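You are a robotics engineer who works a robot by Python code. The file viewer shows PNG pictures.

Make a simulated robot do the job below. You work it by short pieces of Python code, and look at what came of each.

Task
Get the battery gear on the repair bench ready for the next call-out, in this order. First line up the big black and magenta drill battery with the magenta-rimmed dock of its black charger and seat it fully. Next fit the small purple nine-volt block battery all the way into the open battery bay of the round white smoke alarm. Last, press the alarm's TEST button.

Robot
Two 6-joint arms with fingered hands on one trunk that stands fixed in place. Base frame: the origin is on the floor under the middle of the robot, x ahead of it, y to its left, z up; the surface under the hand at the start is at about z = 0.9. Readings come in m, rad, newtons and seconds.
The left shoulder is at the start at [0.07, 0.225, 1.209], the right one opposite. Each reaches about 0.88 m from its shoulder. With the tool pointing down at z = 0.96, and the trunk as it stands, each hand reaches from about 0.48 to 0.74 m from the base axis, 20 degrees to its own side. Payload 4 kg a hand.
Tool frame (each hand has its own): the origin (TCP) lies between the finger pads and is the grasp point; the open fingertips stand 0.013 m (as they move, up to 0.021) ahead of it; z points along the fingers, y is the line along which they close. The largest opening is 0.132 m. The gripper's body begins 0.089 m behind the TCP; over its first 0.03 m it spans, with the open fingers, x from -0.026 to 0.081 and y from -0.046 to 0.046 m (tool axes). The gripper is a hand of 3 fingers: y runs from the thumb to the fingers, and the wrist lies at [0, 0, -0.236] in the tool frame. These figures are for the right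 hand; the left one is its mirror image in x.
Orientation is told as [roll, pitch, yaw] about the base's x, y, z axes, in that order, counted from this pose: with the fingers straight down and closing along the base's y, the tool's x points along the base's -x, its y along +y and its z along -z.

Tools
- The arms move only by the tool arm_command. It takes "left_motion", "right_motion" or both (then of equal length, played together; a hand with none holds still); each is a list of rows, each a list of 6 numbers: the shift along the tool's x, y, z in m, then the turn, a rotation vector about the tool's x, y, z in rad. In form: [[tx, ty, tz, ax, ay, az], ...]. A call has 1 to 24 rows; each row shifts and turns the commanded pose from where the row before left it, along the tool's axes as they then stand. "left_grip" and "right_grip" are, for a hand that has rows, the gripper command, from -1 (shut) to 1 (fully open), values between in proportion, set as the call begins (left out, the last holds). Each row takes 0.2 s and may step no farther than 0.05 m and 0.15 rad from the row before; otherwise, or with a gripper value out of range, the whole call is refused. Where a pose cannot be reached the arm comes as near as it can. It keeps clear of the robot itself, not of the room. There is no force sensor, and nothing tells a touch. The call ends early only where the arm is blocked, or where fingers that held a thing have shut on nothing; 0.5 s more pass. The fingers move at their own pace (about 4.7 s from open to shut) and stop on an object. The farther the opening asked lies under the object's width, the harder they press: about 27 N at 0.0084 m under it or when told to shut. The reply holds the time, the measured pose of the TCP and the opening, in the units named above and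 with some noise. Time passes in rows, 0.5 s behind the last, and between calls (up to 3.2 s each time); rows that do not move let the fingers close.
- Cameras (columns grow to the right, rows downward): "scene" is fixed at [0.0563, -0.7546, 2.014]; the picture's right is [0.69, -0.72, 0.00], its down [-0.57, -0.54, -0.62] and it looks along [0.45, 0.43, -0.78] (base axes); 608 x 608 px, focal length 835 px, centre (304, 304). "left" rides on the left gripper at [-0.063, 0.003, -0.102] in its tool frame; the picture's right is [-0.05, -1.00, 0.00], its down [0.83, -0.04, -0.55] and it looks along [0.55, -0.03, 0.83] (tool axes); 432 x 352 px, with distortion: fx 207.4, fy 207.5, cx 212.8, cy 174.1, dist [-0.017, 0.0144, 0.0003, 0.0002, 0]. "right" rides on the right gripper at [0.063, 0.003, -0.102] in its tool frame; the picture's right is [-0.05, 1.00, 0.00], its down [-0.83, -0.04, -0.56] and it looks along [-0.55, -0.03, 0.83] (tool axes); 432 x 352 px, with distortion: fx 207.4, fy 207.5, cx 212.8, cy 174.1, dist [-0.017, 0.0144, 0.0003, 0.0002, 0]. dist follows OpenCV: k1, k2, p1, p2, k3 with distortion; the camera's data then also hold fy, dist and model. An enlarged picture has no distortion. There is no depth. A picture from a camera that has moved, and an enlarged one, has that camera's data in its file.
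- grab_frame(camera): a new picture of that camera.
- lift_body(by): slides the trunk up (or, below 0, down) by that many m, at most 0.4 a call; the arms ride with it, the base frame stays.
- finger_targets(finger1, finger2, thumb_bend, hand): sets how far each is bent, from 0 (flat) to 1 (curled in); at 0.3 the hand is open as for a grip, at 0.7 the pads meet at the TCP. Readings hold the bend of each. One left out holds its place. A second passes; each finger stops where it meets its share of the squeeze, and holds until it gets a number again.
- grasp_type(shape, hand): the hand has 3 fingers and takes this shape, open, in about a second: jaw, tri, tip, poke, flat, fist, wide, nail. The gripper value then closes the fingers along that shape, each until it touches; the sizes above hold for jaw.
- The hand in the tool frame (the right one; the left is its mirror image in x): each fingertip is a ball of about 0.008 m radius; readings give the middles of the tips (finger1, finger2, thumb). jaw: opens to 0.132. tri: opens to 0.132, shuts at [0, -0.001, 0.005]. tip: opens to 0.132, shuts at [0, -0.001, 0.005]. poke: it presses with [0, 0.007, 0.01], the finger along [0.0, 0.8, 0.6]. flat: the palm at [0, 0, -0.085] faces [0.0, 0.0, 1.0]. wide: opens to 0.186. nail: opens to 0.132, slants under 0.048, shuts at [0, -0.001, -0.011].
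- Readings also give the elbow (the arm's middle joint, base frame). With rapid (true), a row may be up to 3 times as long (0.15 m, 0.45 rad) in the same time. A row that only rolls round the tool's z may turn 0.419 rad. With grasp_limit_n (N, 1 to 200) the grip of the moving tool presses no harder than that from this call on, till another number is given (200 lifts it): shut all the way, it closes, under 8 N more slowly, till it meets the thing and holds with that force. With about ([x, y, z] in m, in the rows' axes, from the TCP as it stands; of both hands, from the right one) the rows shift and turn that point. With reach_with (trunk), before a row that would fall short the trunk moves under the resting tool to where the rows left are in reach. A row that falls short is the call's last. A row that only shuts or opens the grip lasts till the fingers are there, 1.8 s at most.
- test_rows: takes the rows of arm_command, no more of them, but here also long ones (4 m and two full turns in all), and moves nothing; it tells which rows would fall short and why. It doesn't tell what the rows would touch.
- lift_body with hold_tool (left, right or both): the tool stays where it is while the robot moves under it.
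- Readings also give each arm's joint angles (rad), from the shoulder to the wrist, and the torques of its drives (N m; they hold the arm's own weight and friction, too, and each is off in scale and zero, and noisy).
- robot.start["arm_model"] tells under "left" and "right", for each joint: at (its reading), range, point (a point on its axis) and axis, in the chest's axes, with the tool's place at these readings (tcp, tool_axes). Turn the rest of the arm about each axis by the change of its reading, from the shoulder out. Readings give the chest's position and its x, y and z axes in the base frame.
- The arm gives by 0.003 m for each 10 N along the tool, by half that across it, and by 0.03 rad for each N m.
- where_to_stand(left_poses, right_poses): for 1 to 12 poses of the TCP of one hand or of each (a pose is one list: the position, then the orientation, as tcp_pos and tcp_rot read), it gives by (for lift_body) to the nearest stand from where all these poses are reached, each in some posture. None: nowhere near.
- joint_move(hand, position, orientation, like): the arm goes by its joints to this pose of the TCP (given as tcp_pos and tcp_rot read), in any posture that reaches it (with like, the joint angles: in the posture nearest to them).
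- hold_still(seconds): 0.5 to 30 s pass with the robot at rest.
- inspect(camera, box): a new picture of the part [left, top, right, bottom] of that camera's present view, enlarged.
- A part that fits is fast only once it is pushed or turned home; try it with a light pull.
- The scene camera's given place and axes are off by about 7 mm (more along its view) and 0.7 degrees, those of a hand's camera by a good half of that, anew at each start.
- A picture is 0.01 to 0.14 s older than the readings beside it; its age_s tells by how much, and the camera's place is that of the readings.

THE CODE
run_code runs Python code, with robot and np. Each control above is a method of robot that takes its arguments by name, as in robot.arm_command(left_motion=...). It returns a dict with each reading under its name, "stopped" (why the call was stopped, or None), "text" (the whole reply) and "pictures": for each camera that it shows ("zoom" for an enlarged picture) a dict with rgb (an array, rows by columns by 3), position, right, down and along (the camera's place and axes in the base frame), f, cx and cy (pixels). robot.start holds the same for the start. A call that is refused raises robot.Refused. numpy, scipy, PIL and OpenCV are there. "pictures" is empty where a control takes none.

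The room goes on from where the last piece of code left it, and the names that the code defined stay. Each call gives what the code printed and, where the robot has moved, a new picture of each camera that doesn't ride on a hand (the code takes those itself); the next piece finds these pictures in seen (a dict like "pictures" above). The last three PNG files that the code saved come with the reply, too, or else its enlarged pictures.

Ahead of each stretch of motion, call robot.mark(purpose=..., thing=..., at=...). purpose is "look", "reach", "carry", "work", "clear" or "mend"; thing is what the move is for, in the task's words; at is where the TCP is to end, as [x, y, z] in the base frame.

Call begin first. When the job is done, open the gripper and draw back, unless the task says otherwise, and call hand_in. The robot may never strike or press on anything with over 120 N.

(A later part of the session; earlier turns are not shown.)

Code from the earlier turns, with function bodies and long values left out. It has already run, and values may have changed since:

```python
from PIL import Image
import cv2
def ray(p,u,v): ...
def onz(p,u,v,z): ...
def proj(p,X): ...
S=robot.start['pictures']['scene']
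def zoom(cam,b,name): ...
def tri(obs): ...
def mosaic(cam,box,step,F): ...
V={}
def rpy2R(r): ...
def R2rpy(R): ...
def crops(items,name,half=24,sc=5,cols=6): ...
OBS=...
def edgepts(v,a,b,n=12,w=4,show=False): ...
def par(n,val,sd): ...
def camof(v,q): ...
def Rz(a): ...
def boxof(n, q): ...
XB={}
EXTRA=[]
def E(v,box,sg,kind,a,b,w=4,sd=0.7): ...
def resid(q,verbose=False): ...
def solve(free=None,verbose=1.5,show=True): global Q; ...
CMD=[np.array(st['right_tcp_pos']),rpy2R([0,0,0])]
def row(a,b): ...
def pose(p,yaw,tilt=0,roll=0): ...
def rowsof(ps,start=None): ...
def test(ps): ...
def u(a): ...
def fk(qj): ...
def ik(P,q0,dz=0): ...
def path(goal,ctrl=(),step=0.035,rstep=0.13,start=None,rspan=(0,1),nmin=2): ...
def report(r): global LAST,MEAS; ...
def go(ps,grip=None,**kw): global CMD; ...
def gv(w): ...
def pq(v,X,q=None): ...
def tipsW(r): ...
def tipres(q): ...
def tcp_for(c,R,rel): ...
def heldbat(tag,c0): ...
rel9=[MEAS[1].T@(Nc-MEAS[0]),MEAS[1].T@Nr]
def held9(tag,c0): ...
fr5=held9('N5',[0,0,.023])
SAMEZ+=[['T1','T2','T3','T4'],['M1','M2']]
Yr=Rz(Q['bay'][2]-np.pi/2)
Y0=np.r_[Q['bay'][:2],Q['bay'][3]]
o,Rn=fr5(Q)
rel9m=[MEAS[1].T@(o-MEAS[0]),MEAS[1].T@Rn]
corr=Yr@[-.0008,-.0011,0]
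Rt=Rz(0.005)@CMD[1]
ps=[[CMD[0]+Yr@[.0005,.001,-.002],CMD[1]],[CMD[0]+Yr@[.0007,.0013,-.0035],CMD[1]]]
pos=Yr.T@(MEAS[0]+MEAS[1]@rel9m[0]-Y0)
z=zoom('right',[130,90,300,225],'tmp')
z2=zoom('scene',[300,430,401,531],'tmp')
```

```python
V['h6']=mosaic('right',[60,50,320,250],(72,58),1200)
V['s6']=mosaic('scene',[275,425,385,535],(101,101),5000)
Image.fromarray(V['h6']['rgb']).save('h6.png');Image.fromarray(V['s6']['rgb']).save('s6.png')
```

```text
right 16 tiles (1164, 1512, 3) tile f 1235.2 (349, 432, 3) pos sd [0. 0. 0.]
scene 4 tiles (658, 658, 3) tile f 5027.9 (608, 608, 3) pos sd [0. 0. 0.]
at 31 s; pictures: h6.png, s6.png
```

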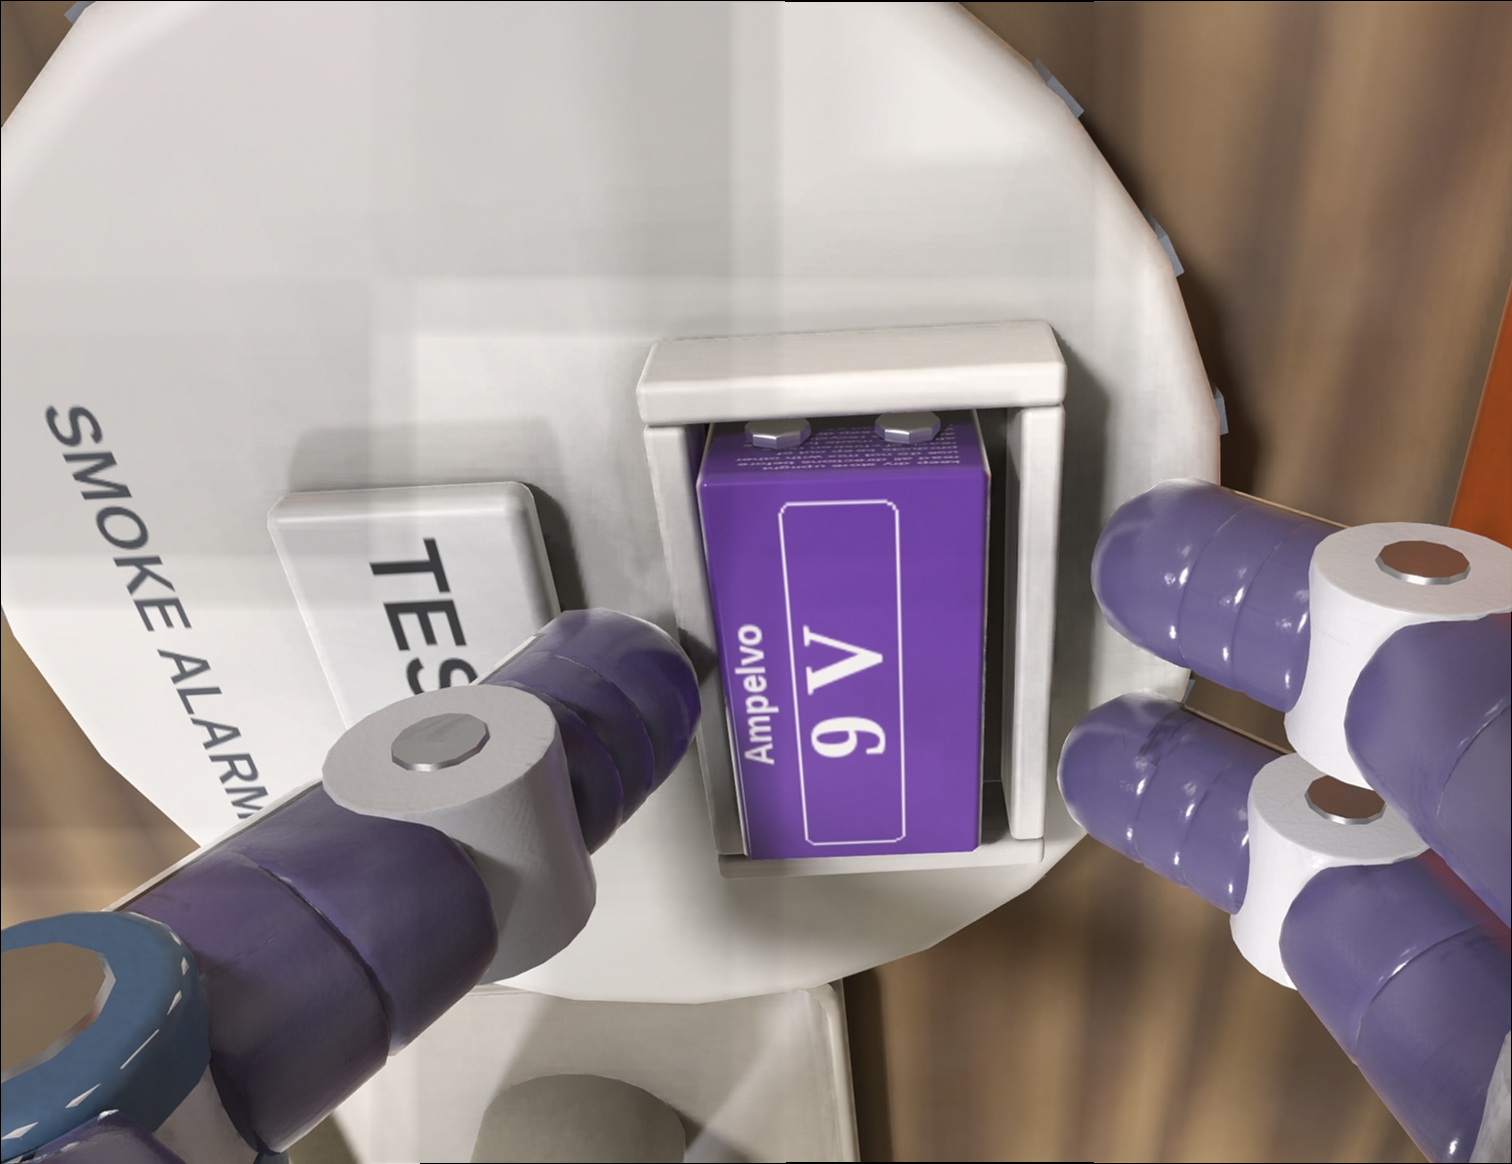

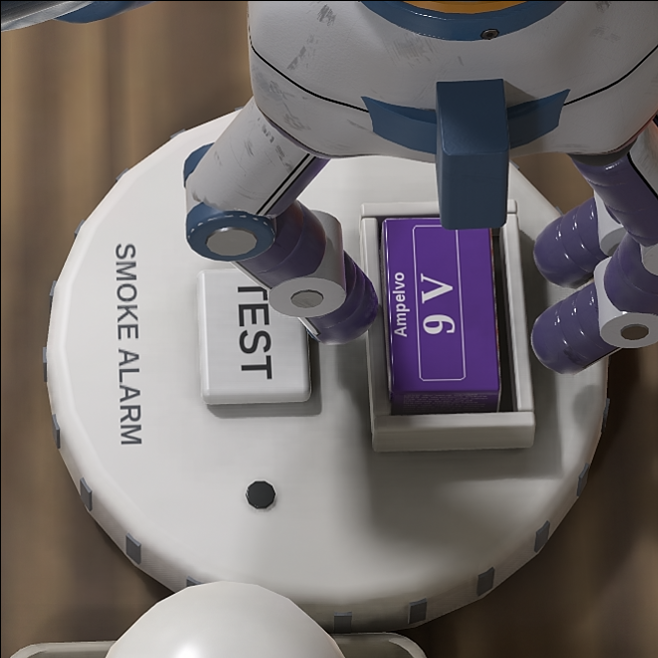

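```python
fr6=held9('N6',[0,0,0])
E('h6','N6',(1,0,1),'s',(760,859),(965,851));E('h6','N6',(0,1,1),'s',(991,500),(979,835),w=3,sd=1.5);E('h6','N6',(0,-1,1),'s',(698,500),(716,640),w=3,sd=1.5);E('h6','N6',(-1,0,1),'c',(715,484),(975,473),w=1,sd=2)
E('h6','bay:+y',(0,-1,1),'s',(715,423),(1000,408));E('h6','bay:+x',(1,0,1),'s',(1064,420),(1045,800));E('h6','bay:+x',(-1,0,-1),'f',(1007,430),(1003,770));E('h6','bay:-y',(0,-1,1),'s',(730,877),(850,872),sd=1.5)
E('s6','N6',(-1,0,1),'s',(388,220),(435,219),w=2);E('s6','N6',(1,0,1),'c',(397,393),(493,391),w=3);E('s6','N6',(0,1,1),'s',(492,240),(499,385),w=2,sd=1.5);E('s6','N6',(0,-1,1),'c',(384,230),(392,385),w=2,sd=1.5)
solve(free=['N6','e_h6'],verbose=2.5)
o6,_=fr6(Q)
up=pose([o6[0],o6[1],0.975],Q['bay'][2]-np.pi/2);up[0]-=up[1]@[0,.007,0]
robot.mark(purpose='clear',thing='nine-volt block battery',at=[float(x) for x in up[0]])
go(path(up,ctrl=[CMD[0]+[0,0,.025]],step=0.018))
r=robot.grasp_type(shape='poke',hand='right');report(r);print(tipsW(r))
p=robot.grab_frame(camera='right')['pictures']['right'];z2=zoom('scene',[280,400,420,540],'tmp')
Image.fromarray(np.hstack([np.array(Image.fromarray(p['rgb']).resize((746,608),Image.LANCZOS)),z2['rgb']])).save('z.png')
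```

```text
N6 [-0.0002 -0.0013  0.0003  0.0043  0.0118 -0.0161] +- [0.0001 0.0001 0.0001 0.0071 0.005  0.0035]
e_h6 [ 0.0006 -0.0009 -0.0005  0.0002  0.0009 -0.0004] +- [0.0001 0.0001 0.0003 0.001  0.001  0.0009]
cost 117.74276568671156 498
th2 h0 [-0.6878 -3.8185]
h2 dock:-y [ 0. -1.  1.] s [ 3.2875 -1.7928]
s5 N5 [-1. -1.  0.] s [-0.4056 -4.4337]
h6 N6 [ 0. -1.  1.] s [0.413  2.5649]
h6 bay:-y [ 0. -1.  1.] s [-3.2384 -1.2038]
t 32.1 stopped None pos [ 0.4983 -0.4174  0.9748] rot [0.004, 0.0, -2.358] err mm [-3.6431 -0.4933 -0.2   ] rot err [-0.0028 -0.0028 -0.0013]
  open 0.0346 bend [0.6, 0.59, 0.6] tips [[0.012, 0.0252, 0.0049], [-0.0118, 0.026, 0.0053], [0.0002, -0.0262, 0.0049]] 
  q [2.63, 0.749, 0.0, 1.791, -0.862, -0.883, 0.981] tau [11.93, -9.42, 1.66, -3.54, -0.15, -0.08, 0.09] chest [0.024, 0.0016, 1.2094] [-0.742, 0.098]
   ["right joints allow a turn about the tool's z of: [2.094, -3.84]"]
t 33.7 stopped None pos [ 0.4979 -0.4175  0.975 ] rot [0.005, 0.0, -2.358] err mm [-4.0431 -0.5933  0.    ] rot err [-0.0035 -0.0035 -0.0013]
  open 0.0 bend [0.74, 0.72, 1.0] tips [[0.0123, 0.014, -0.0184], [-0.0122, 0.0168, -0.0181], [0.0001, 0.0251, -0.0154]] 
  q [2.63, 0.749, 0.0, 1.789, -0.86, -0.883, 0.981] tau [12.59, -8.43, 1.79, -3.39, -0.28, 0.03, 0.18] chest [0.0235, -0.0005, 1.2095] [-0.742, 0.098]
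[[ 0.5164 -0.4187  0.9935]
 [ 0.5011 -0.4379  0.9932]
 [ 0.5156 -0.4352  0.9905]]
tmp (608, 608, 3) 3627.3 104.2 -416.9 [ 0.0563 -0.7546  2.014 ]
at 34 s; pictures: scene, z.png
```

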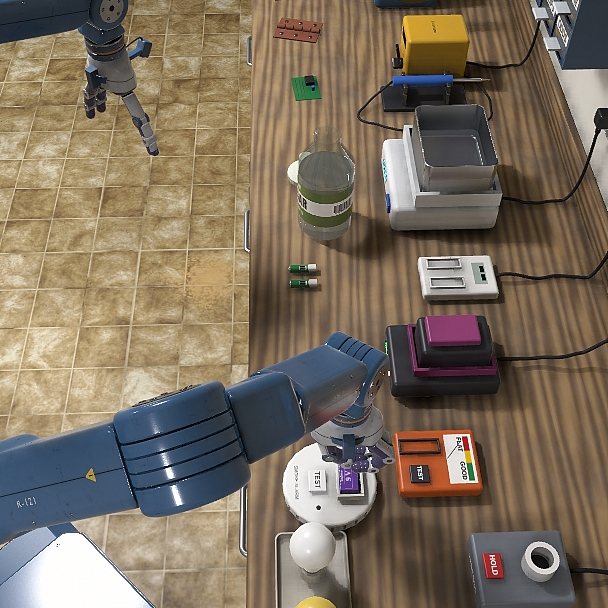

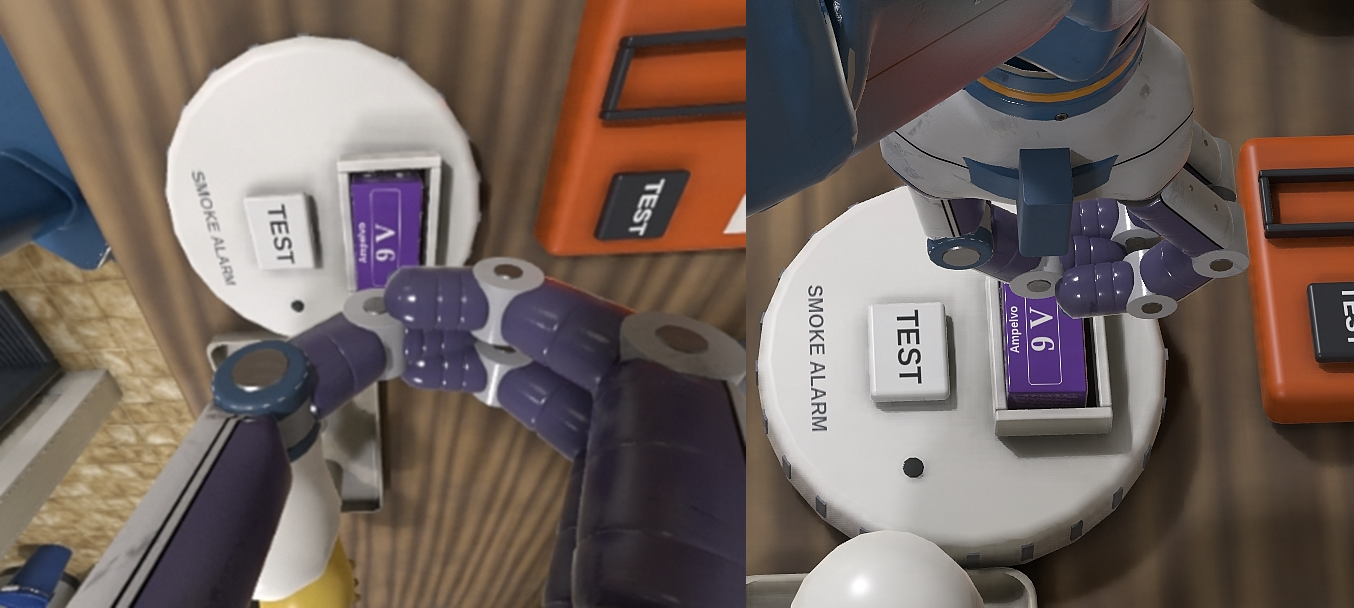

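```python
print(r['text'])
r=robot.hold_still(seconds=0.5);report(r);print(tipsW(r))
z=zoom('right',[100,110,400,352],'tmp');z2=zoom('scene',[300,400,401,501],'tmp')
Image.fromarray(np.hstack([np.array(Image.fromarray(z['rgb']).resize((752,608),Image.LANCZOS)),z2['rgb']])).save('z.png')
```

```text
time: 33.7
left_tcp_pos: [0.6599, 0.2241, 1.1117]
left_tcp_rot: [-0.001, 0.003, -0.002]
left_opening: 0.1319
left_shape: jaw
left_bend: [0.3, 0.3, 0.3]
left_fingertips: [[-0.0117, 0.0734, 0.0045], [0.0124, 0.0739, 0.0054], [-0.0004, -0.0749, 0.0041]]
left_joint angles: [2.351, 0.0, 0.0, 1.045, 0.0, -1.29, 1.571]
left_joint torques: [16.25, 0.69, -0.23, -5.72, 0.09, 0.03, 0.04]
left_elbow: [0.3199, 0.2244, 1.4134]
right_tcp_pos: [0.4979, -0.4175, 0.975]
right_tcp_rot: [0.005, 0.0, -2.358]
right_opening: 0.0
right_shape: poke
right_bend: [0.74, 0.72, 1.0]
right_fingertips: [[0.0123, 0.014, -0.0184], [-0.0122, 0.0168, -0.0181], [0.0001, 0.0251, -0.0154]]
right_joint angles: [2.63, 0.749, 0.0, 1.789, -0.86, -0.883, 0.981]
right_joint torques: [12.59, -8.43, 1.79, -3.39, -0.28, 0.03, 0.18]
right_elbow: [0.2124, -0.4431, 1.4011]
trunk travel left (down, up): [-0.742, 0.098]
chest position: [0.0235, -0.0005, 1.2095]
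chest axes: [[0.9998, 0.0, -0.0192], [0.0, 1.0, 0.0], [0.0192, 0.0, 0.9998]]
t 34.2 stopped None pos [ 0.4979 -0.4175  0.975 ] rot [0.005, 0.0, -2.358] err mm [-4.0431 -0.5933  0.    ] rot err [-0.0035 -0.0035 -0.0013]
  open 0.0 bend [0.74, 0.72, 1.0] tips [[0.0119, 0.0138, -0.0202], [-0.0115, 0.0173, -0.0199], [0.0006, 0.0249, -0.0163]] 
  q [2.63, 0.749, 0.0, 1.789, -0.86, -0.883, 0.981] tau [11.87, -8.53, 0.72, -2.65, -0.23, -0.02, 0.12] chest [0.0235, -0.0005, 1.2095] [-0.742, 0.098]
[[ 0.516  -0.4188  0.9953]
 [ 0.5019 -0.4378  0.995 ]
 [ 0.5158 -0.4347  0.9914]]
tmp (349, 432, 3) 297.5 162.5 92.8 [ 0.5444 -0.3758  1.0771]
tmp (608, 608, 3) 5027.9 24.1 -577.9 [ 0.0563 -0.7546  2.014 ]
at 34 s; pictures: scene, z.png
```

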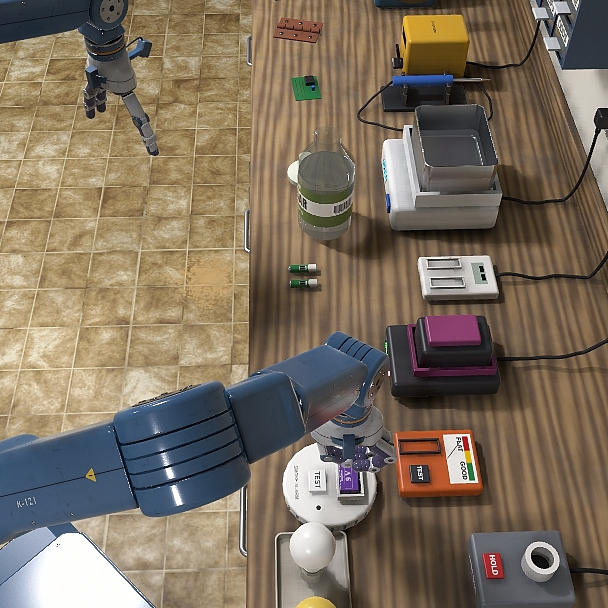

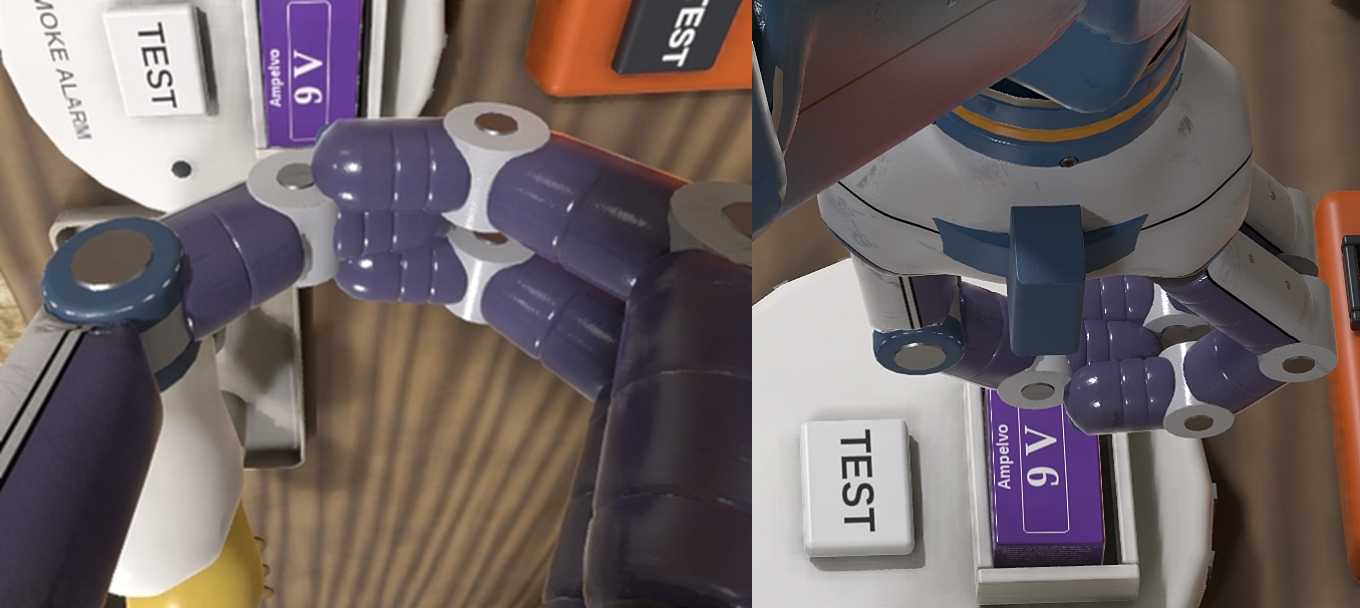

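```python
robot.mark(purpose='reach',thing='nine-volt block battery, to press it home',at=[float(up[0][0]),float(up[0][1]),0.952])
r=go([CMD],grip=1,grasp_limit_n=200);print(r['right_shape'],tipsW(r))
z=zoom('right',[100,110,400,352],'tmp');z2=zoom('scene',[300,400,401,501],'tmp')
Image.fromarray(np.hstack([np.array(Image.fromarray(z['rgb']).resize((752,608),Image.LANCZOS)),z2['rgb']])).save('z.png')
```

```text
t 34.9 stopped None pos [ 0.4979 -0.4175  0.9749] rot [0.005, 0.0, -2.358] err mm [-4.0431 -0.5933 -0.1   ] rot err [-0.0035 -0.0035 -0.0013]
  open 0.0 bend [0.74, 0.72, 1.0] tips [[0.0117, 0.0153, -0.0212], [-0.0126, 0.0174, -0.0202], [-0.0001, 0.0248, -0.0192]] 
  q [2.63, 0.749, 0.0, 1.789, -0.86, -0.883, 0.981] tau [12.1, -8.4, 1.15, -3.31, -0.23, 0.09, 0.17] chest [0.0235, -0.0005, 1.2095] [-0.742, 0.098]
   ["right joints allow a turn about the tool's z of: [2.094, -3.84]"]
poke [[ 0.5169 -0.42    0.9962]
 [ 0.5012 -0.4386  0.9952]
 [ 0.5153 -0.4351  0.9942]]
tmp (349, 432, 3) 297.5 162.5 92.8 [ 0.5444 -0.3758  1.0771]
tmp (608, 608, 3) 5027.9 24.1 -577.9 [ 0.0563 -0.7546  2.014 ]
at 35 s; pictures: scene, z.png
```

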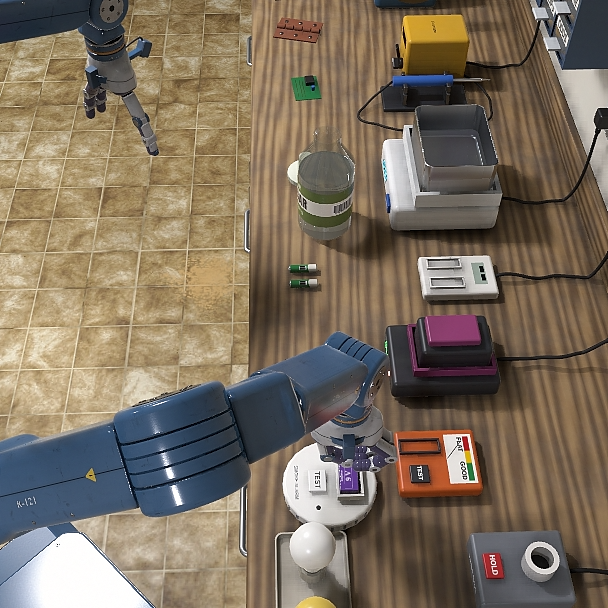

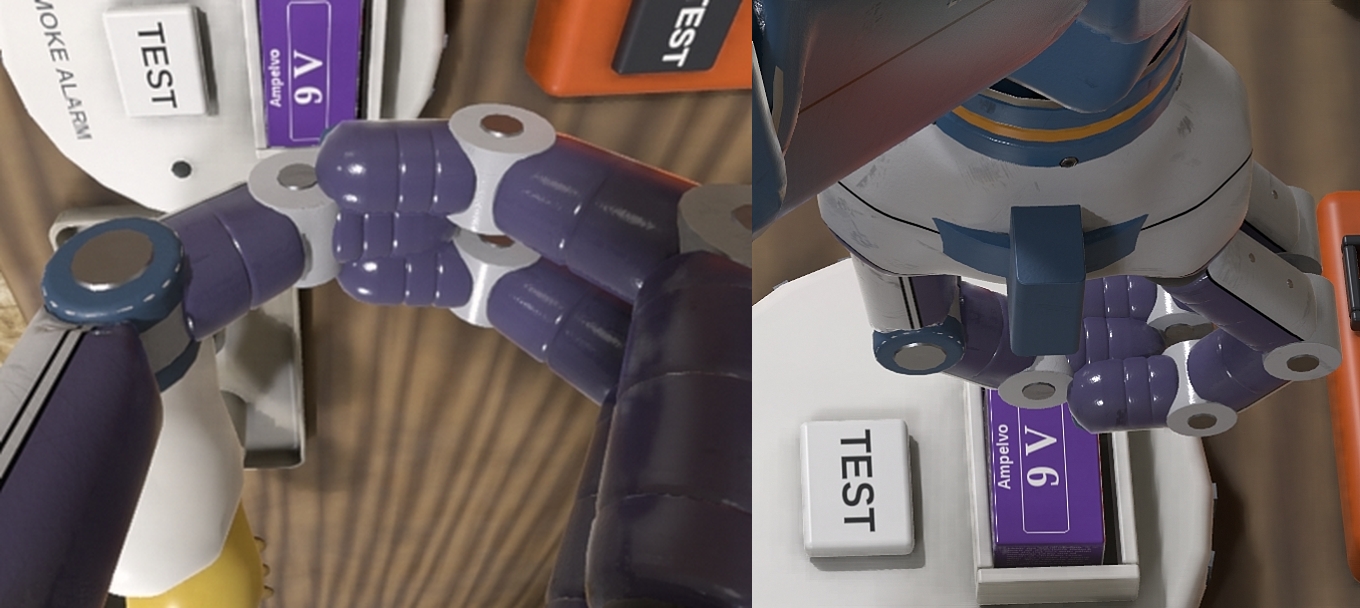

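```python
robot.mark(purpose='mend',thing='fingers, to press the nine-volt battery and the TEST button',at=[float(x) for x in CMD[0]])
r=robot.finger_targets(finger1=0.69,finger2=0.69,thumb_bend=0.69,hand='right');report(r);print(r['right_shape'],tipsW(r))
z=zoom('right',[100,110,400,352],'tmp');z2=zoom('scene',[300,400,401,501],'tmp')
Image.fromarray(np.hstack([np.array(Image.fromarray(z['rgb']).resize((752,608),Image.LANCZOS)),z2['rgb']])).save('z.png')
```

```text
t 36.2 stopped None pos [ 0.4979 -0.4175  0.9749] rot [0.005, 0.0, -2.358] err mm [-4.0431 -0.5933 -0.1   ] rot err [-0.0035 -0.0035 -0.0013]
  open 0.0005 bend [0.81, 0.79, 0.74] tips [[0.0122, -0.0058, -0.012], [-0.0127, -0.0025, -0.0108], [-0.0004, 0.0045, -0.0079]] 
  q [2.63, 0.749, 0.0, 1.789, -0.86, -0.883, 0.981] tau [12.5, -8.44, 1.15, -3.63, -0.18, -0.02, 0.07] chest [0.0235, -0.0005, 1.2095] [-0.742, 0.098]
fingers [[ 0.5024 -0.4047  0.9869]
 [ 0.4871 -0.4247  0.9857]
 [ 0.5008 -0.4209  0.9828]]
tmp (349, 432, 3) 297.5 162.5 92.8 [ 0.5444 -0.3758  1.0771]
tmp (608, 608, 3) 5027.9 24.1 -577.9 [ 0.0563 -0.7546  2.014 ]
at 36 s; pictures: scene, z.png
```

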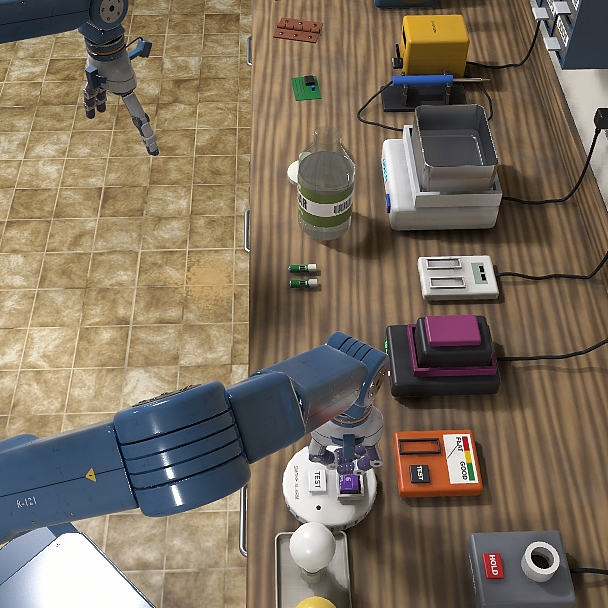

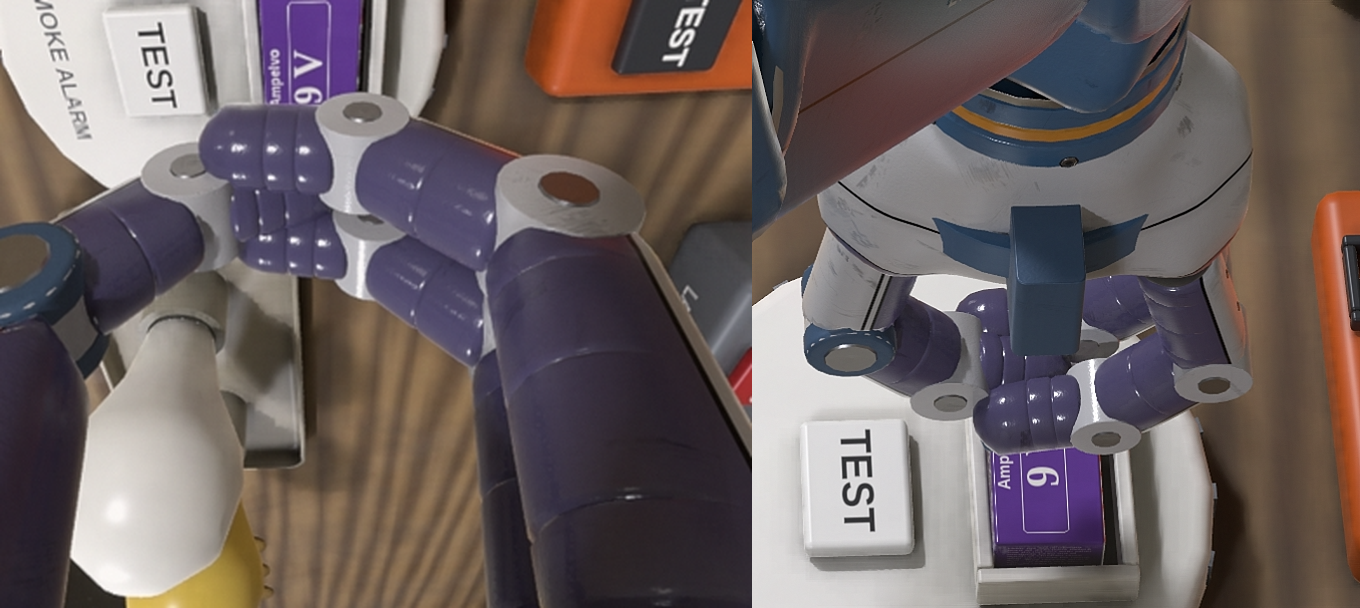

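```python
r=robot.finger_targets(finger1=0.5,finger2=0.5,thumb_bend=0.5,hand='right');report(r)
ft=np.array(r['right_fingertips'])
if ft[0,1]>0.025 and ft[1,1]>0.025 and ft[2,1]<-0.025:
    r=robot.finger_targets(finger1=0.69,finger2=0.69,thumb_bend=0.69,hand='right');report(r);print(r['right_shape'],tipsW(r))
z=zoom('right',[100,110,400,352],'tmp');z2=zoom('scene',[300,400,401,501],'tmp')
Image.fromarray(np.hstack([np.array(Image.fromarray(z['rgb']).resize((752,608),Image.LANCZOS)),z2['rgb']])).save('z.png')
```

```text
t 37.5 stopped None pos [ 0.4979 -0.4175  0.9749] rot [0.005, 0.0, -2.358] err mm [-4.0431 -0.5933 -0.1   ] rot err [-0.0035 -0.0035 -0.0013]
  open 0.0 bend [0.8, 0.78, 0.74] tips [[0.0119, -0.0068, -0.0089], [-0.012, -0.0028, -0.007], [0.0005, -0.0011, -0.0077]] 
  q [2.63, 0.749, 0.0, 1.789, -0.86, -0.883, 0.981] tau [12.16, -8.24, 1.1, -3.28, -0.2, -0.03, 0.2] chest [0.0235, -0.0005, 1.2095] [-0.742, 0.098]
tmp (349, 432, 3) 297.5 162.5 92.8 [ 0.5444 -0.3758  1.0771]
tmp (608, 608, 3) 5027.9 24.1 -577.9 [ 0.0563 -0.7546  2.014 ]
at 38 s; pictures: scene, z.png
```

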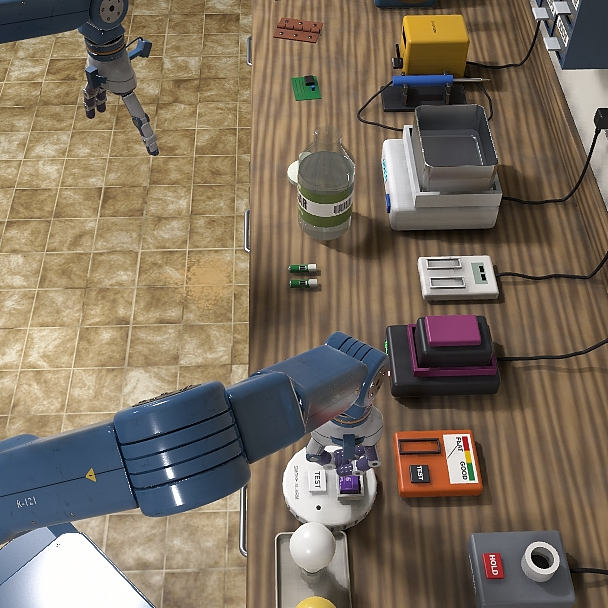

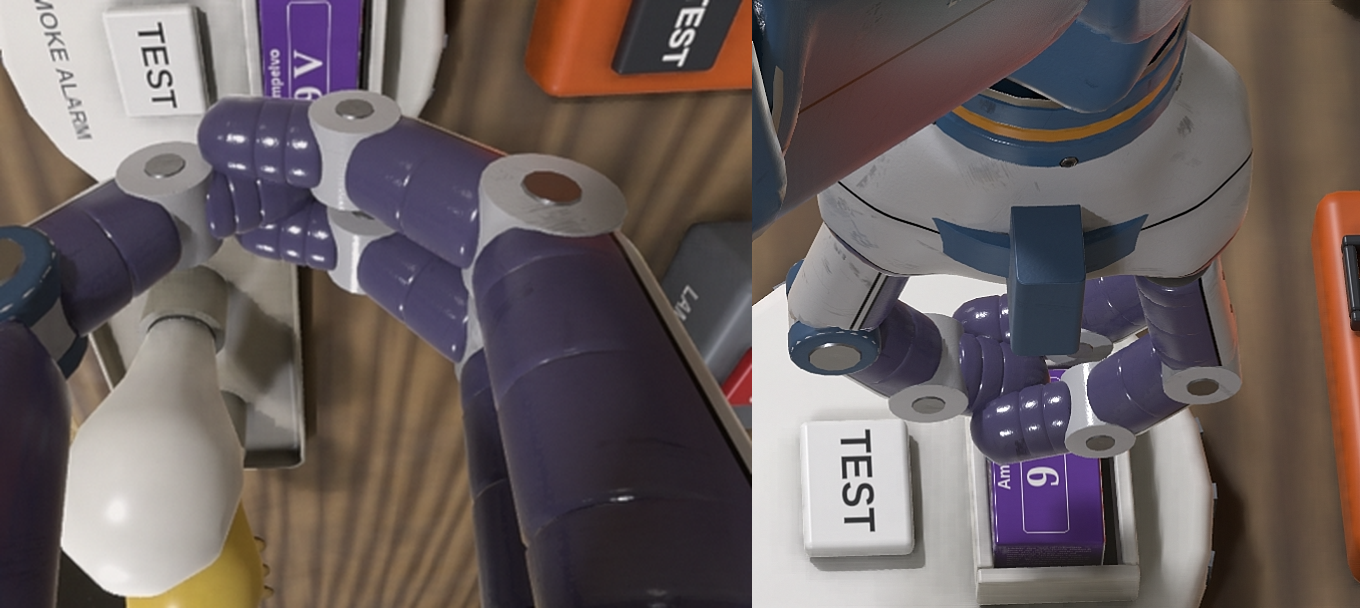

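```python
r=robot.grasp_type(shape='jaw',hand='right');report(r);print(r['right_shape'],tipsW(r))
z=zoom('right',[100,110,400,352],'tmp');z2=zoom('scene',[280,400,420,540],'tmp')
Image.fromarray(np.hstack([np.array(Image.fromarray(z['rgb']).resize((752,608),Image.LANCZOS)),z2['rgb']])).save('z.png')
```

```text
t 38.4 stopped None pos [ 0.4979 -0.4175  0.9749] rot [0.005, 0.0, -2.358] err mm [-4.0431 -0.5933 -0.1   ] rot err [-0.0035 -0.0035 -0.0013]
  open 0.1317 bend [0.31, 0.31, 0.31] tips [[0.012, 0.0722, 0.0059], [-0.0117, 0.0726, 0.0061], [0.0003, -0.075, 0.0052]] 
  q [2.63, 0.749, 0.0, 1.789, -0.86, -0.883, 0.981] tau [12.42, -8.73, 0.96, -3.2, -0.25, 0.04, 0.17] chest [0.0235, -0.0005, 1.2095] [-0.742, 0.098]
jaw [[ 0.5574 -0.4602  0.9694]
 [ 0.5409 -0.4772  0.9692]
 [ 0.4452 -0.3642  0.9693]]
tmp (349, 432, 3) 297.5 162.5 92.8 [ 0.5444 -0.3758  1.0771]
tmp (608, 608, 3) 3627.3 104.2 -416.9 [ 0.0563 -0.7546  2.014 ]
at 38 s; pictures: scene, z.png
```

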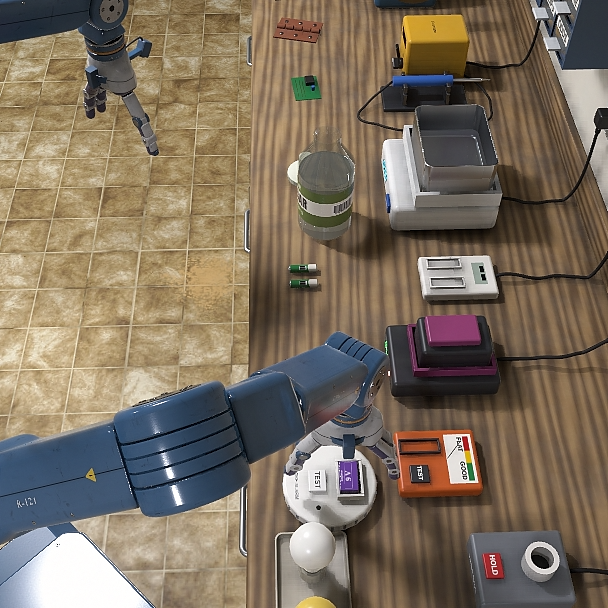

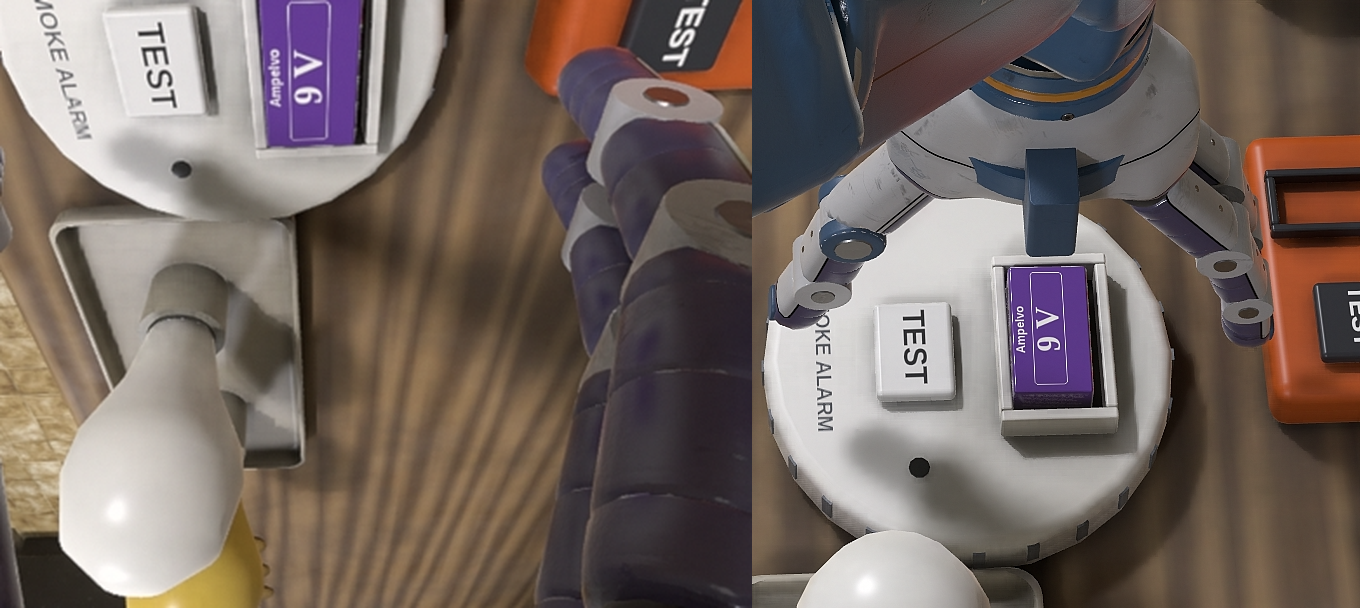

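```python
robot.mark(purpose='work',thing='nine-volt block battery: press it home in the bay',at=[float(o6[0]),float(o6[1]),0.952])
r=robot.finger_targets(finger1=0.69,finger2=0.69,thumb_bend=0.69,hand='right');report(r)
ft=np.array(r['right_fingertips'])
if abs(ft[:,1]).max()<0.0135 and ft[:,2].min()>0.002:
    c=np.array([o6[0]+0.002,o6[1],0])
    ps=[[c+[-.003,.003,.970],CMD[1]]]+[[c+[0,0,z],CMD[1]] for z in(.961,.954,.949,.945,.943)]
    go(ps);print(tipsW(LAST))
z=zoom('right',[100,70,330,255],'tmp');z2=zoom('scene',[290,425,391,526],'tmp')
Image.fromarray(np.hstack([np.array(Image.fromarray(z['rgb']).resize((752,608),Image.LANCZOS)),z2['rgb']])).save('z.png')
```

```text
t 39.7 stopped None pos [ 0.4979 -0.4175  0.9749] rot [0.005, 0.0, -2.358] err mm [-4.0431 -0.5933 -0.1   ] rot err [-0.0035 -0.0035 -0.0013]
  open 0.015 bend [0.67, 0.67, 0.69] tips [[0.0118, 0.012, 0.0064], [-0.0125, 0.0131, 0.005], [0.0001, -0.0149, 0.0071]] 
  q [2.63, 0.749, 0.0, 1.789, -0.86, -0.883, 0.981] tau [12.25, -8.75, 0.66, -3.31, -0.2, 0.04, 0.14] chest [0.0235, -0.0005, 1.2095] [-0.742, 0.098]
tmp (349, 432, 3) 387.5 211.8 196.5 [ 0.5444 -0.3758  1.0771]
tmp (608, 608, 3) 5027.9 84.3 -728.4 [ 0.0563 -0.7546  2.014 ]
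at 40 s; pictures: scene, z.png
```

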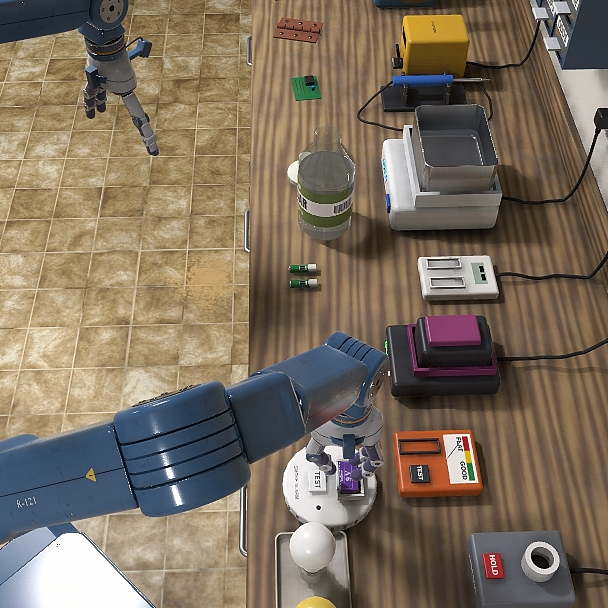

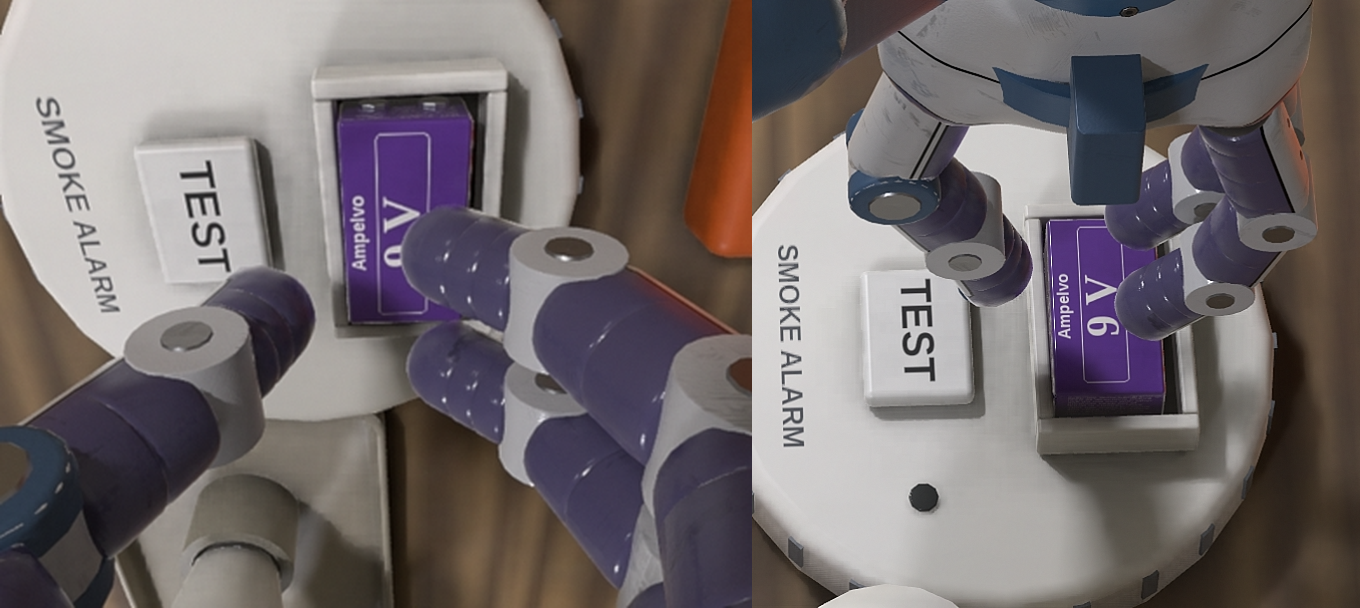

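```python
c=np.array([o6[0]+0.002,o6[1],0])
go([[c+[-.004,.003,.973],CMD[1]],[c+[-.001,.001,.968],CMD[1]],[c+[0,0,.963],CMD[1]]],grip=-1)
ft=np.array(LAST['right_fingertips'])
if abs(ft[:,1]).max()<0.0135 and ft[:,2].min()>0.001:
    go([[c+[0,0,z],CMD[1]] for z in(.957,.951,.946,.943)]);print(tipsW(LAST))
z=zoom('right',[100,70,330,255],'tmp');z2=zoom('scene',[290,425,391,526],'tmp')
Image.fromarray(np.hstack([np.array(Image.fromarray(z['rgb']).resize((752,608),Image.LANCZOS)),z2['rgb']])).save('z.png')
```

```text
t 40.8 stopped None pos [ 0.5055 -0.422   0.9628] rot [0.004, 0.0, -2.358] err mm [-3.3905 -0.1412 -0.2   ] rot err [-0.0028 -0.0028 -0.0013]
  open 0.0 bend [0.72, 0.72, 0.7] tips [[0.011, 0.003, 0.005], [-0.0117, 0.0031, 0.004], [0.0, -0.003, 0.0031]] 
  q [2.574, 0.726, 0.0, 1.747, -0.822, -0.855, 0.944] tau [12.92, -7.71, 1.5, -2.9, -0.24, 0.14, 0.16] chest [0.0236, -0.0005, 1.2095] [-0.742, 0.098]
   ["right joints allow a turn about the tool's z of: [2.094, -3.84]"]
t 42.2 stopped None pos [ 0.5083 -0.4239  0.9512] rot [0.014, 0.006, -2.36] err mm [-0.5905 -2.0412  8.2   ] rot err [-0.0057 -0.0141 -0.0034]
  open 0.0 bend [0.73, 0.73, 0.71] tips [[0.0124, 0.001, 0.0029], [-0.012, 0.0016, 0.0032], [0.0005, -0.0005, 0.0014]] 
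  q [2.539, 0.724, 0.0, 1.74, -0.831, -0.817, 0.948] tau [5.45, -4.72, 1.59, 2.49, 0.43, -0.83, 0.05] chest [0.023, -0.0006, 1.21] [-0.742, 0.098]
   ["right joints allow a turn about the tool's z of: [2.094, -3.84]"]
[[ 0.5178 -0.4159  0.9484]
 [ 0.501  -0.4335  0.948 ]
 [ 0.5083 -0.4232  0.9498]]
tmp (349, 432, 3) 387.5 211.8 196.5 [ 0.5545 -0.383   1.053 ]
tmp (608, 608, 3) 5027.9 84.3 -728.4 [ 0.0563 -0.7546  2.014 ]
at 42 s; pictures: scene, z.png
```

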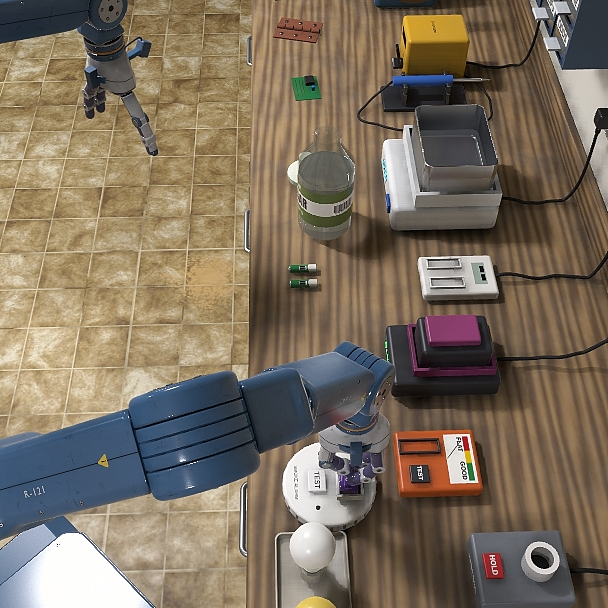

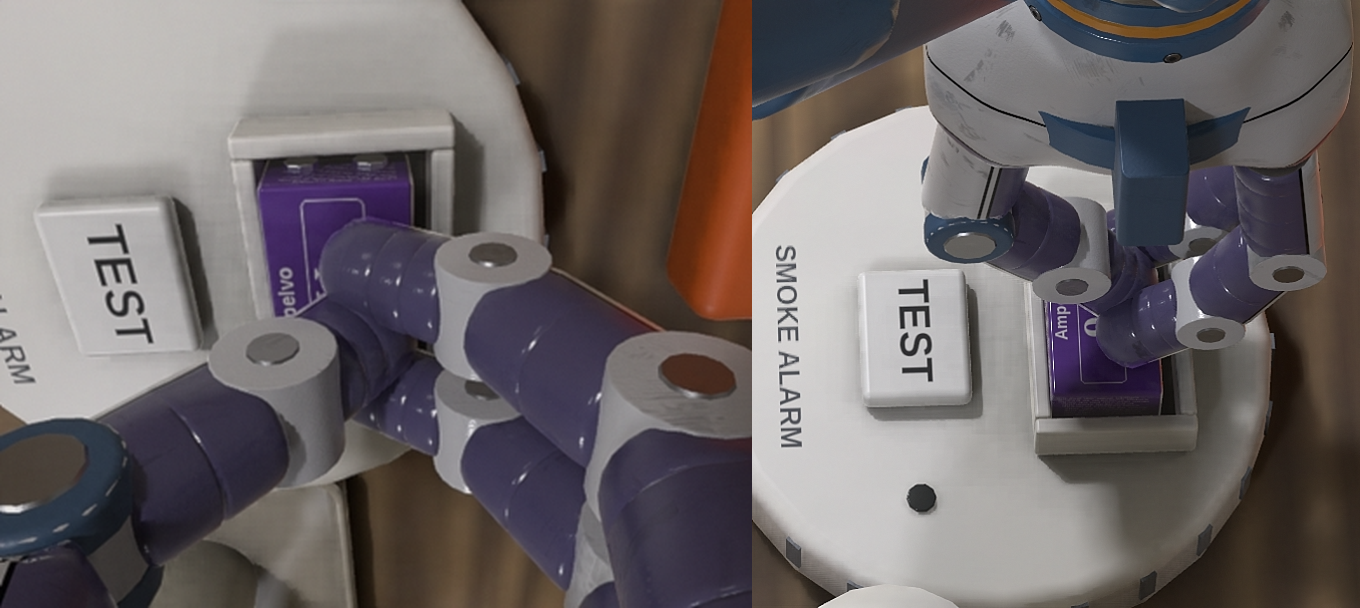

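```python
def onzq(v,a,b,z):
    c,R=camof(v,Q);p=V[v];D=R@[(a-p['cx'])/p['f'],(b-p['cy'])/p['f'],1];return c+D*(z-c[2])/D[2]
TB=onzq('s0',313,1497,0.928);print(TB)
c=np.array([TB[0]+0.002,TB[1],0])+Yr@[0,-.001,0]
above=[c+[0,0,.953],CMD[1]]
ps=path(above,ctrl=[CMD[0]+[0,0,.04],above[0]+[0,0,.028]],step=0.018)
ps+=[[c+[0,0,z],CMD[1]] for z in(.946,.940,.935,.932)]
print(np.array([p[0] for p in ps]));t=test(ps);print(t)
if 'every row' in t:
    robot.mark(purpose='work',thing="smoke alarm's TEST button",at=[float(TB[0]),float(TB[1]),0.937])
    go(ps);print(tipsW(LAST))
z=zoom('right',[100,70,380,295],'tmp');z2=zoom('scene',[280,430,381,531],'tmp')
Image.fromarray(np.hstack([np.array(Image.fromarray(z['rgb']).resize((752,608),Image.LANCZOS)),z2['rgb']])).save('z.png')
```

```text
[ 0.4752 -0.3904  0.928 ]
[[ 0.5085 -0.4215  0.9501]
 [ 0.505  -0.418   0.9633]
 [ 0.4953 -0.4083  0.9729]
 [ 0.4835 -0.3967  0.9708]
 [ 0.4773 -0.3905  0.96  ]
 [ 0.4765 -0.3897  0.953 ]
 [ 0.4765 -0.3897  0.946 ]
 [ 0.4765 -0.3897  0.94  ]
 [ 0.4765 -0.3897  0.935 ]
 [ 0.4765 -0.3897  0.932 ]]
every row is in reach
right fingertips at the last pose, as now bent (base frame): [[0.484, -0.383, 0.929], [0.467, -0.4, 0.928], [0.475, -0.39, 0.93]]
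t 44.8 stopped None pos [ 0.4772 -0.3926  0.9369] rot [0.004, 0.005, -2.354] err mm [ 0.6843 -2.8635  4.9   ] rot err [ 0.0007 -0.0064  0.0027]
  open 0.0 bend [0.73, 0.73, 0.74] tips [[0.0124, 0.001, 0.0029], [-0.0117, 0.0007, 0.0026], [-0.0001, 0.0, 0.0001]] 
  q [2.583, 0.75, 0.0, 1.908, -0.967, -0.763, 1.117] tau [6.38, -6.09, 1.36, 1.8, 0.53, -0.24, 0.18] chest [0.0234, -0.0011, 1.21] [-0.742, 0.098]
   ["right joints allow a turn about the tool's z of: [1.92, -4.014]"]
[[ 0.4867 -0.3845  0.9341]
 [ 0.4695 -0.4014  0.9342]
 [ 0.4771 -0.3927  0.9368]]
tmp (349, 432, 3) 318.4 174.0 161.7 [ 0.5237 -0.3505  1.0392]
tmp (608, 608, 3) 5027.9 144.5 -758.5 [ 0.0563 -0.7546  2.014 ]
at 45 s; pictures: scene, z.png
```

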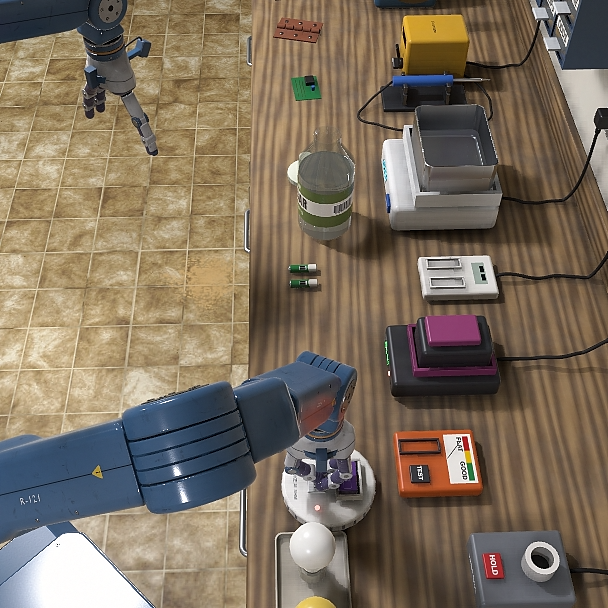

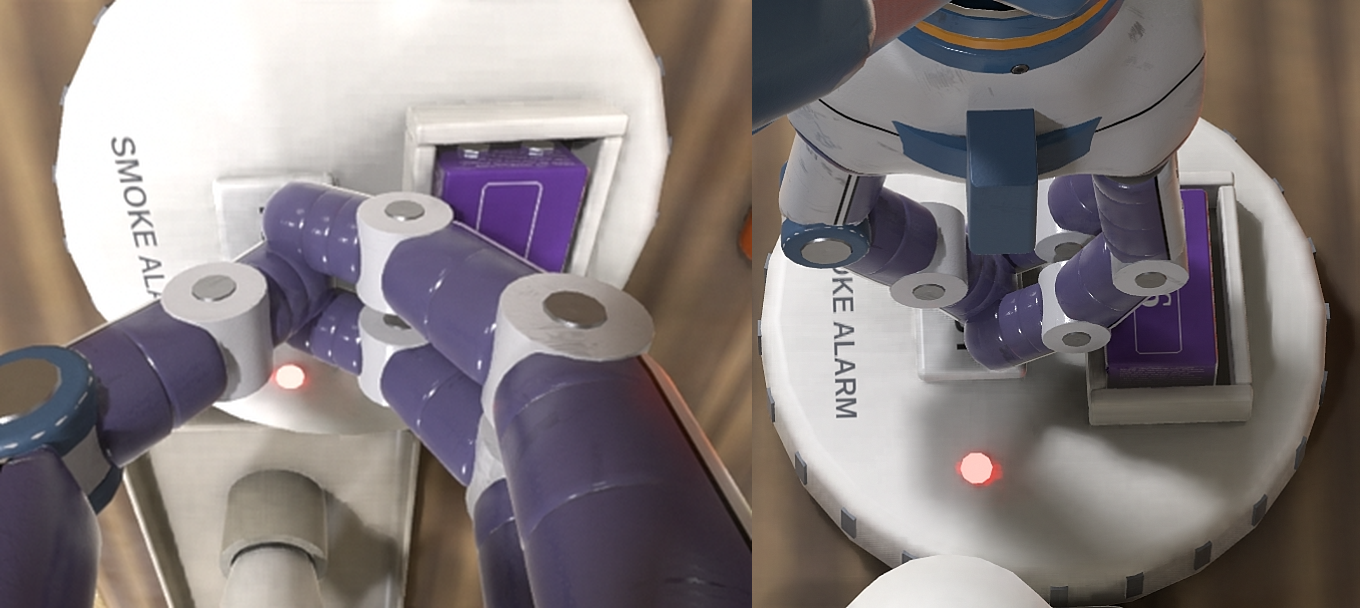

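```python
end=[np.array([0.53,-0.31,1.07]),CMD[1]]
ps=path(end,ctrl=[CMD[0]+[0,0,.11]],step=0.03)
t=test(ps);print(len(ps),t)
if 'every row' in t:
    robot.mark(purpose='clear',thing='smoke alarm',at=[float(x) for x in end[0]])
    go(ps,grip=1)
    r=robot.hold_still(seconds=2.5);report(r)
z=zoom('scene',[380,290,505,415],'tmp');z2=zoom('scene',[280,432,381,533],'tmp')
Image.fromarray(np.hstack([z['rgb'],z2['rgb']])).save('z.png')
s=robot.grab_frame(camera='scene')['pictures']['scene']['rgb']
Image.fromarray((np.abs(s.astype(int)-S['rgb'])*2).clip(0,255).astype(np.uint8)).save('diff.png')
```

```text
8 every row is in reach
right fingertips at the last pose, as now bent (base frame): [[0.537, -0.303, 1.067], [0.52, -0.32, 1.068], [0.527, -0.311, 1.07]]
t 47.5 stopped None pos [ 0.5274 -0.3123  1.0704] rot [0.0, 0.008, -2.355] err mm [-2.6 -2.3  0.4] rot err [ 0.0057 -0.0057  0.0017]
  open 0.1318 bend [0.3, 0.3, 0.3] tips [[0.0119, 0.0744, 0.0046], [-0.0119, 0.0736, 0.0064], [0.0004, -0.0759, 0.0039]] 
  q [2.714, 0.309, 0.0, 1.766, -0.342, -0.934, 0.853] tau [12.92, -3.79, 1.34, -4.86, -0.29, -0.04, 0.11] chest [0.0235, 0.0012, 1.2087] [-0.742, 0.098]
   ["right joints allow a turn about the tool's z of: [2.094, -3.84]"]
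t 50.0 stopped None pos [ 0.5273 -0.3124  1.0703] rot [0.0, 0.008, -2.355] err mm [-2.7 -2.4  0.3] rot err [ 0.0057 -0.0057  0.0017]
  open 0.1318 bend [0.3, 0.3, 0.3] tips [[0.0119, 0.0744, 0.0046], [-0.0119, 0.0736, 0.0064], [0.0004, -0.0759, 0.0039]] 
  q [2.714, 0.309, 0.0, 1.766, -0.342, -0.932, 0.853] tau [13.27, -3.43, 1.13, -4.38, -0.17, 0.04, 0.1] chest [0.0235, 0.0012, 1.2087] [-0.742, 0.098]
tmp (608, 608, 3) 4062.6 -369.7 68.1 [ 0.0563 -0.7546  2.014 ]
tmp (608, 608, 3) 5027.9 144.5 -770.5 [ 0.0563 -0.7546  2.014 ]
at 50 s; pictures: scene, z.png, diff.png
```

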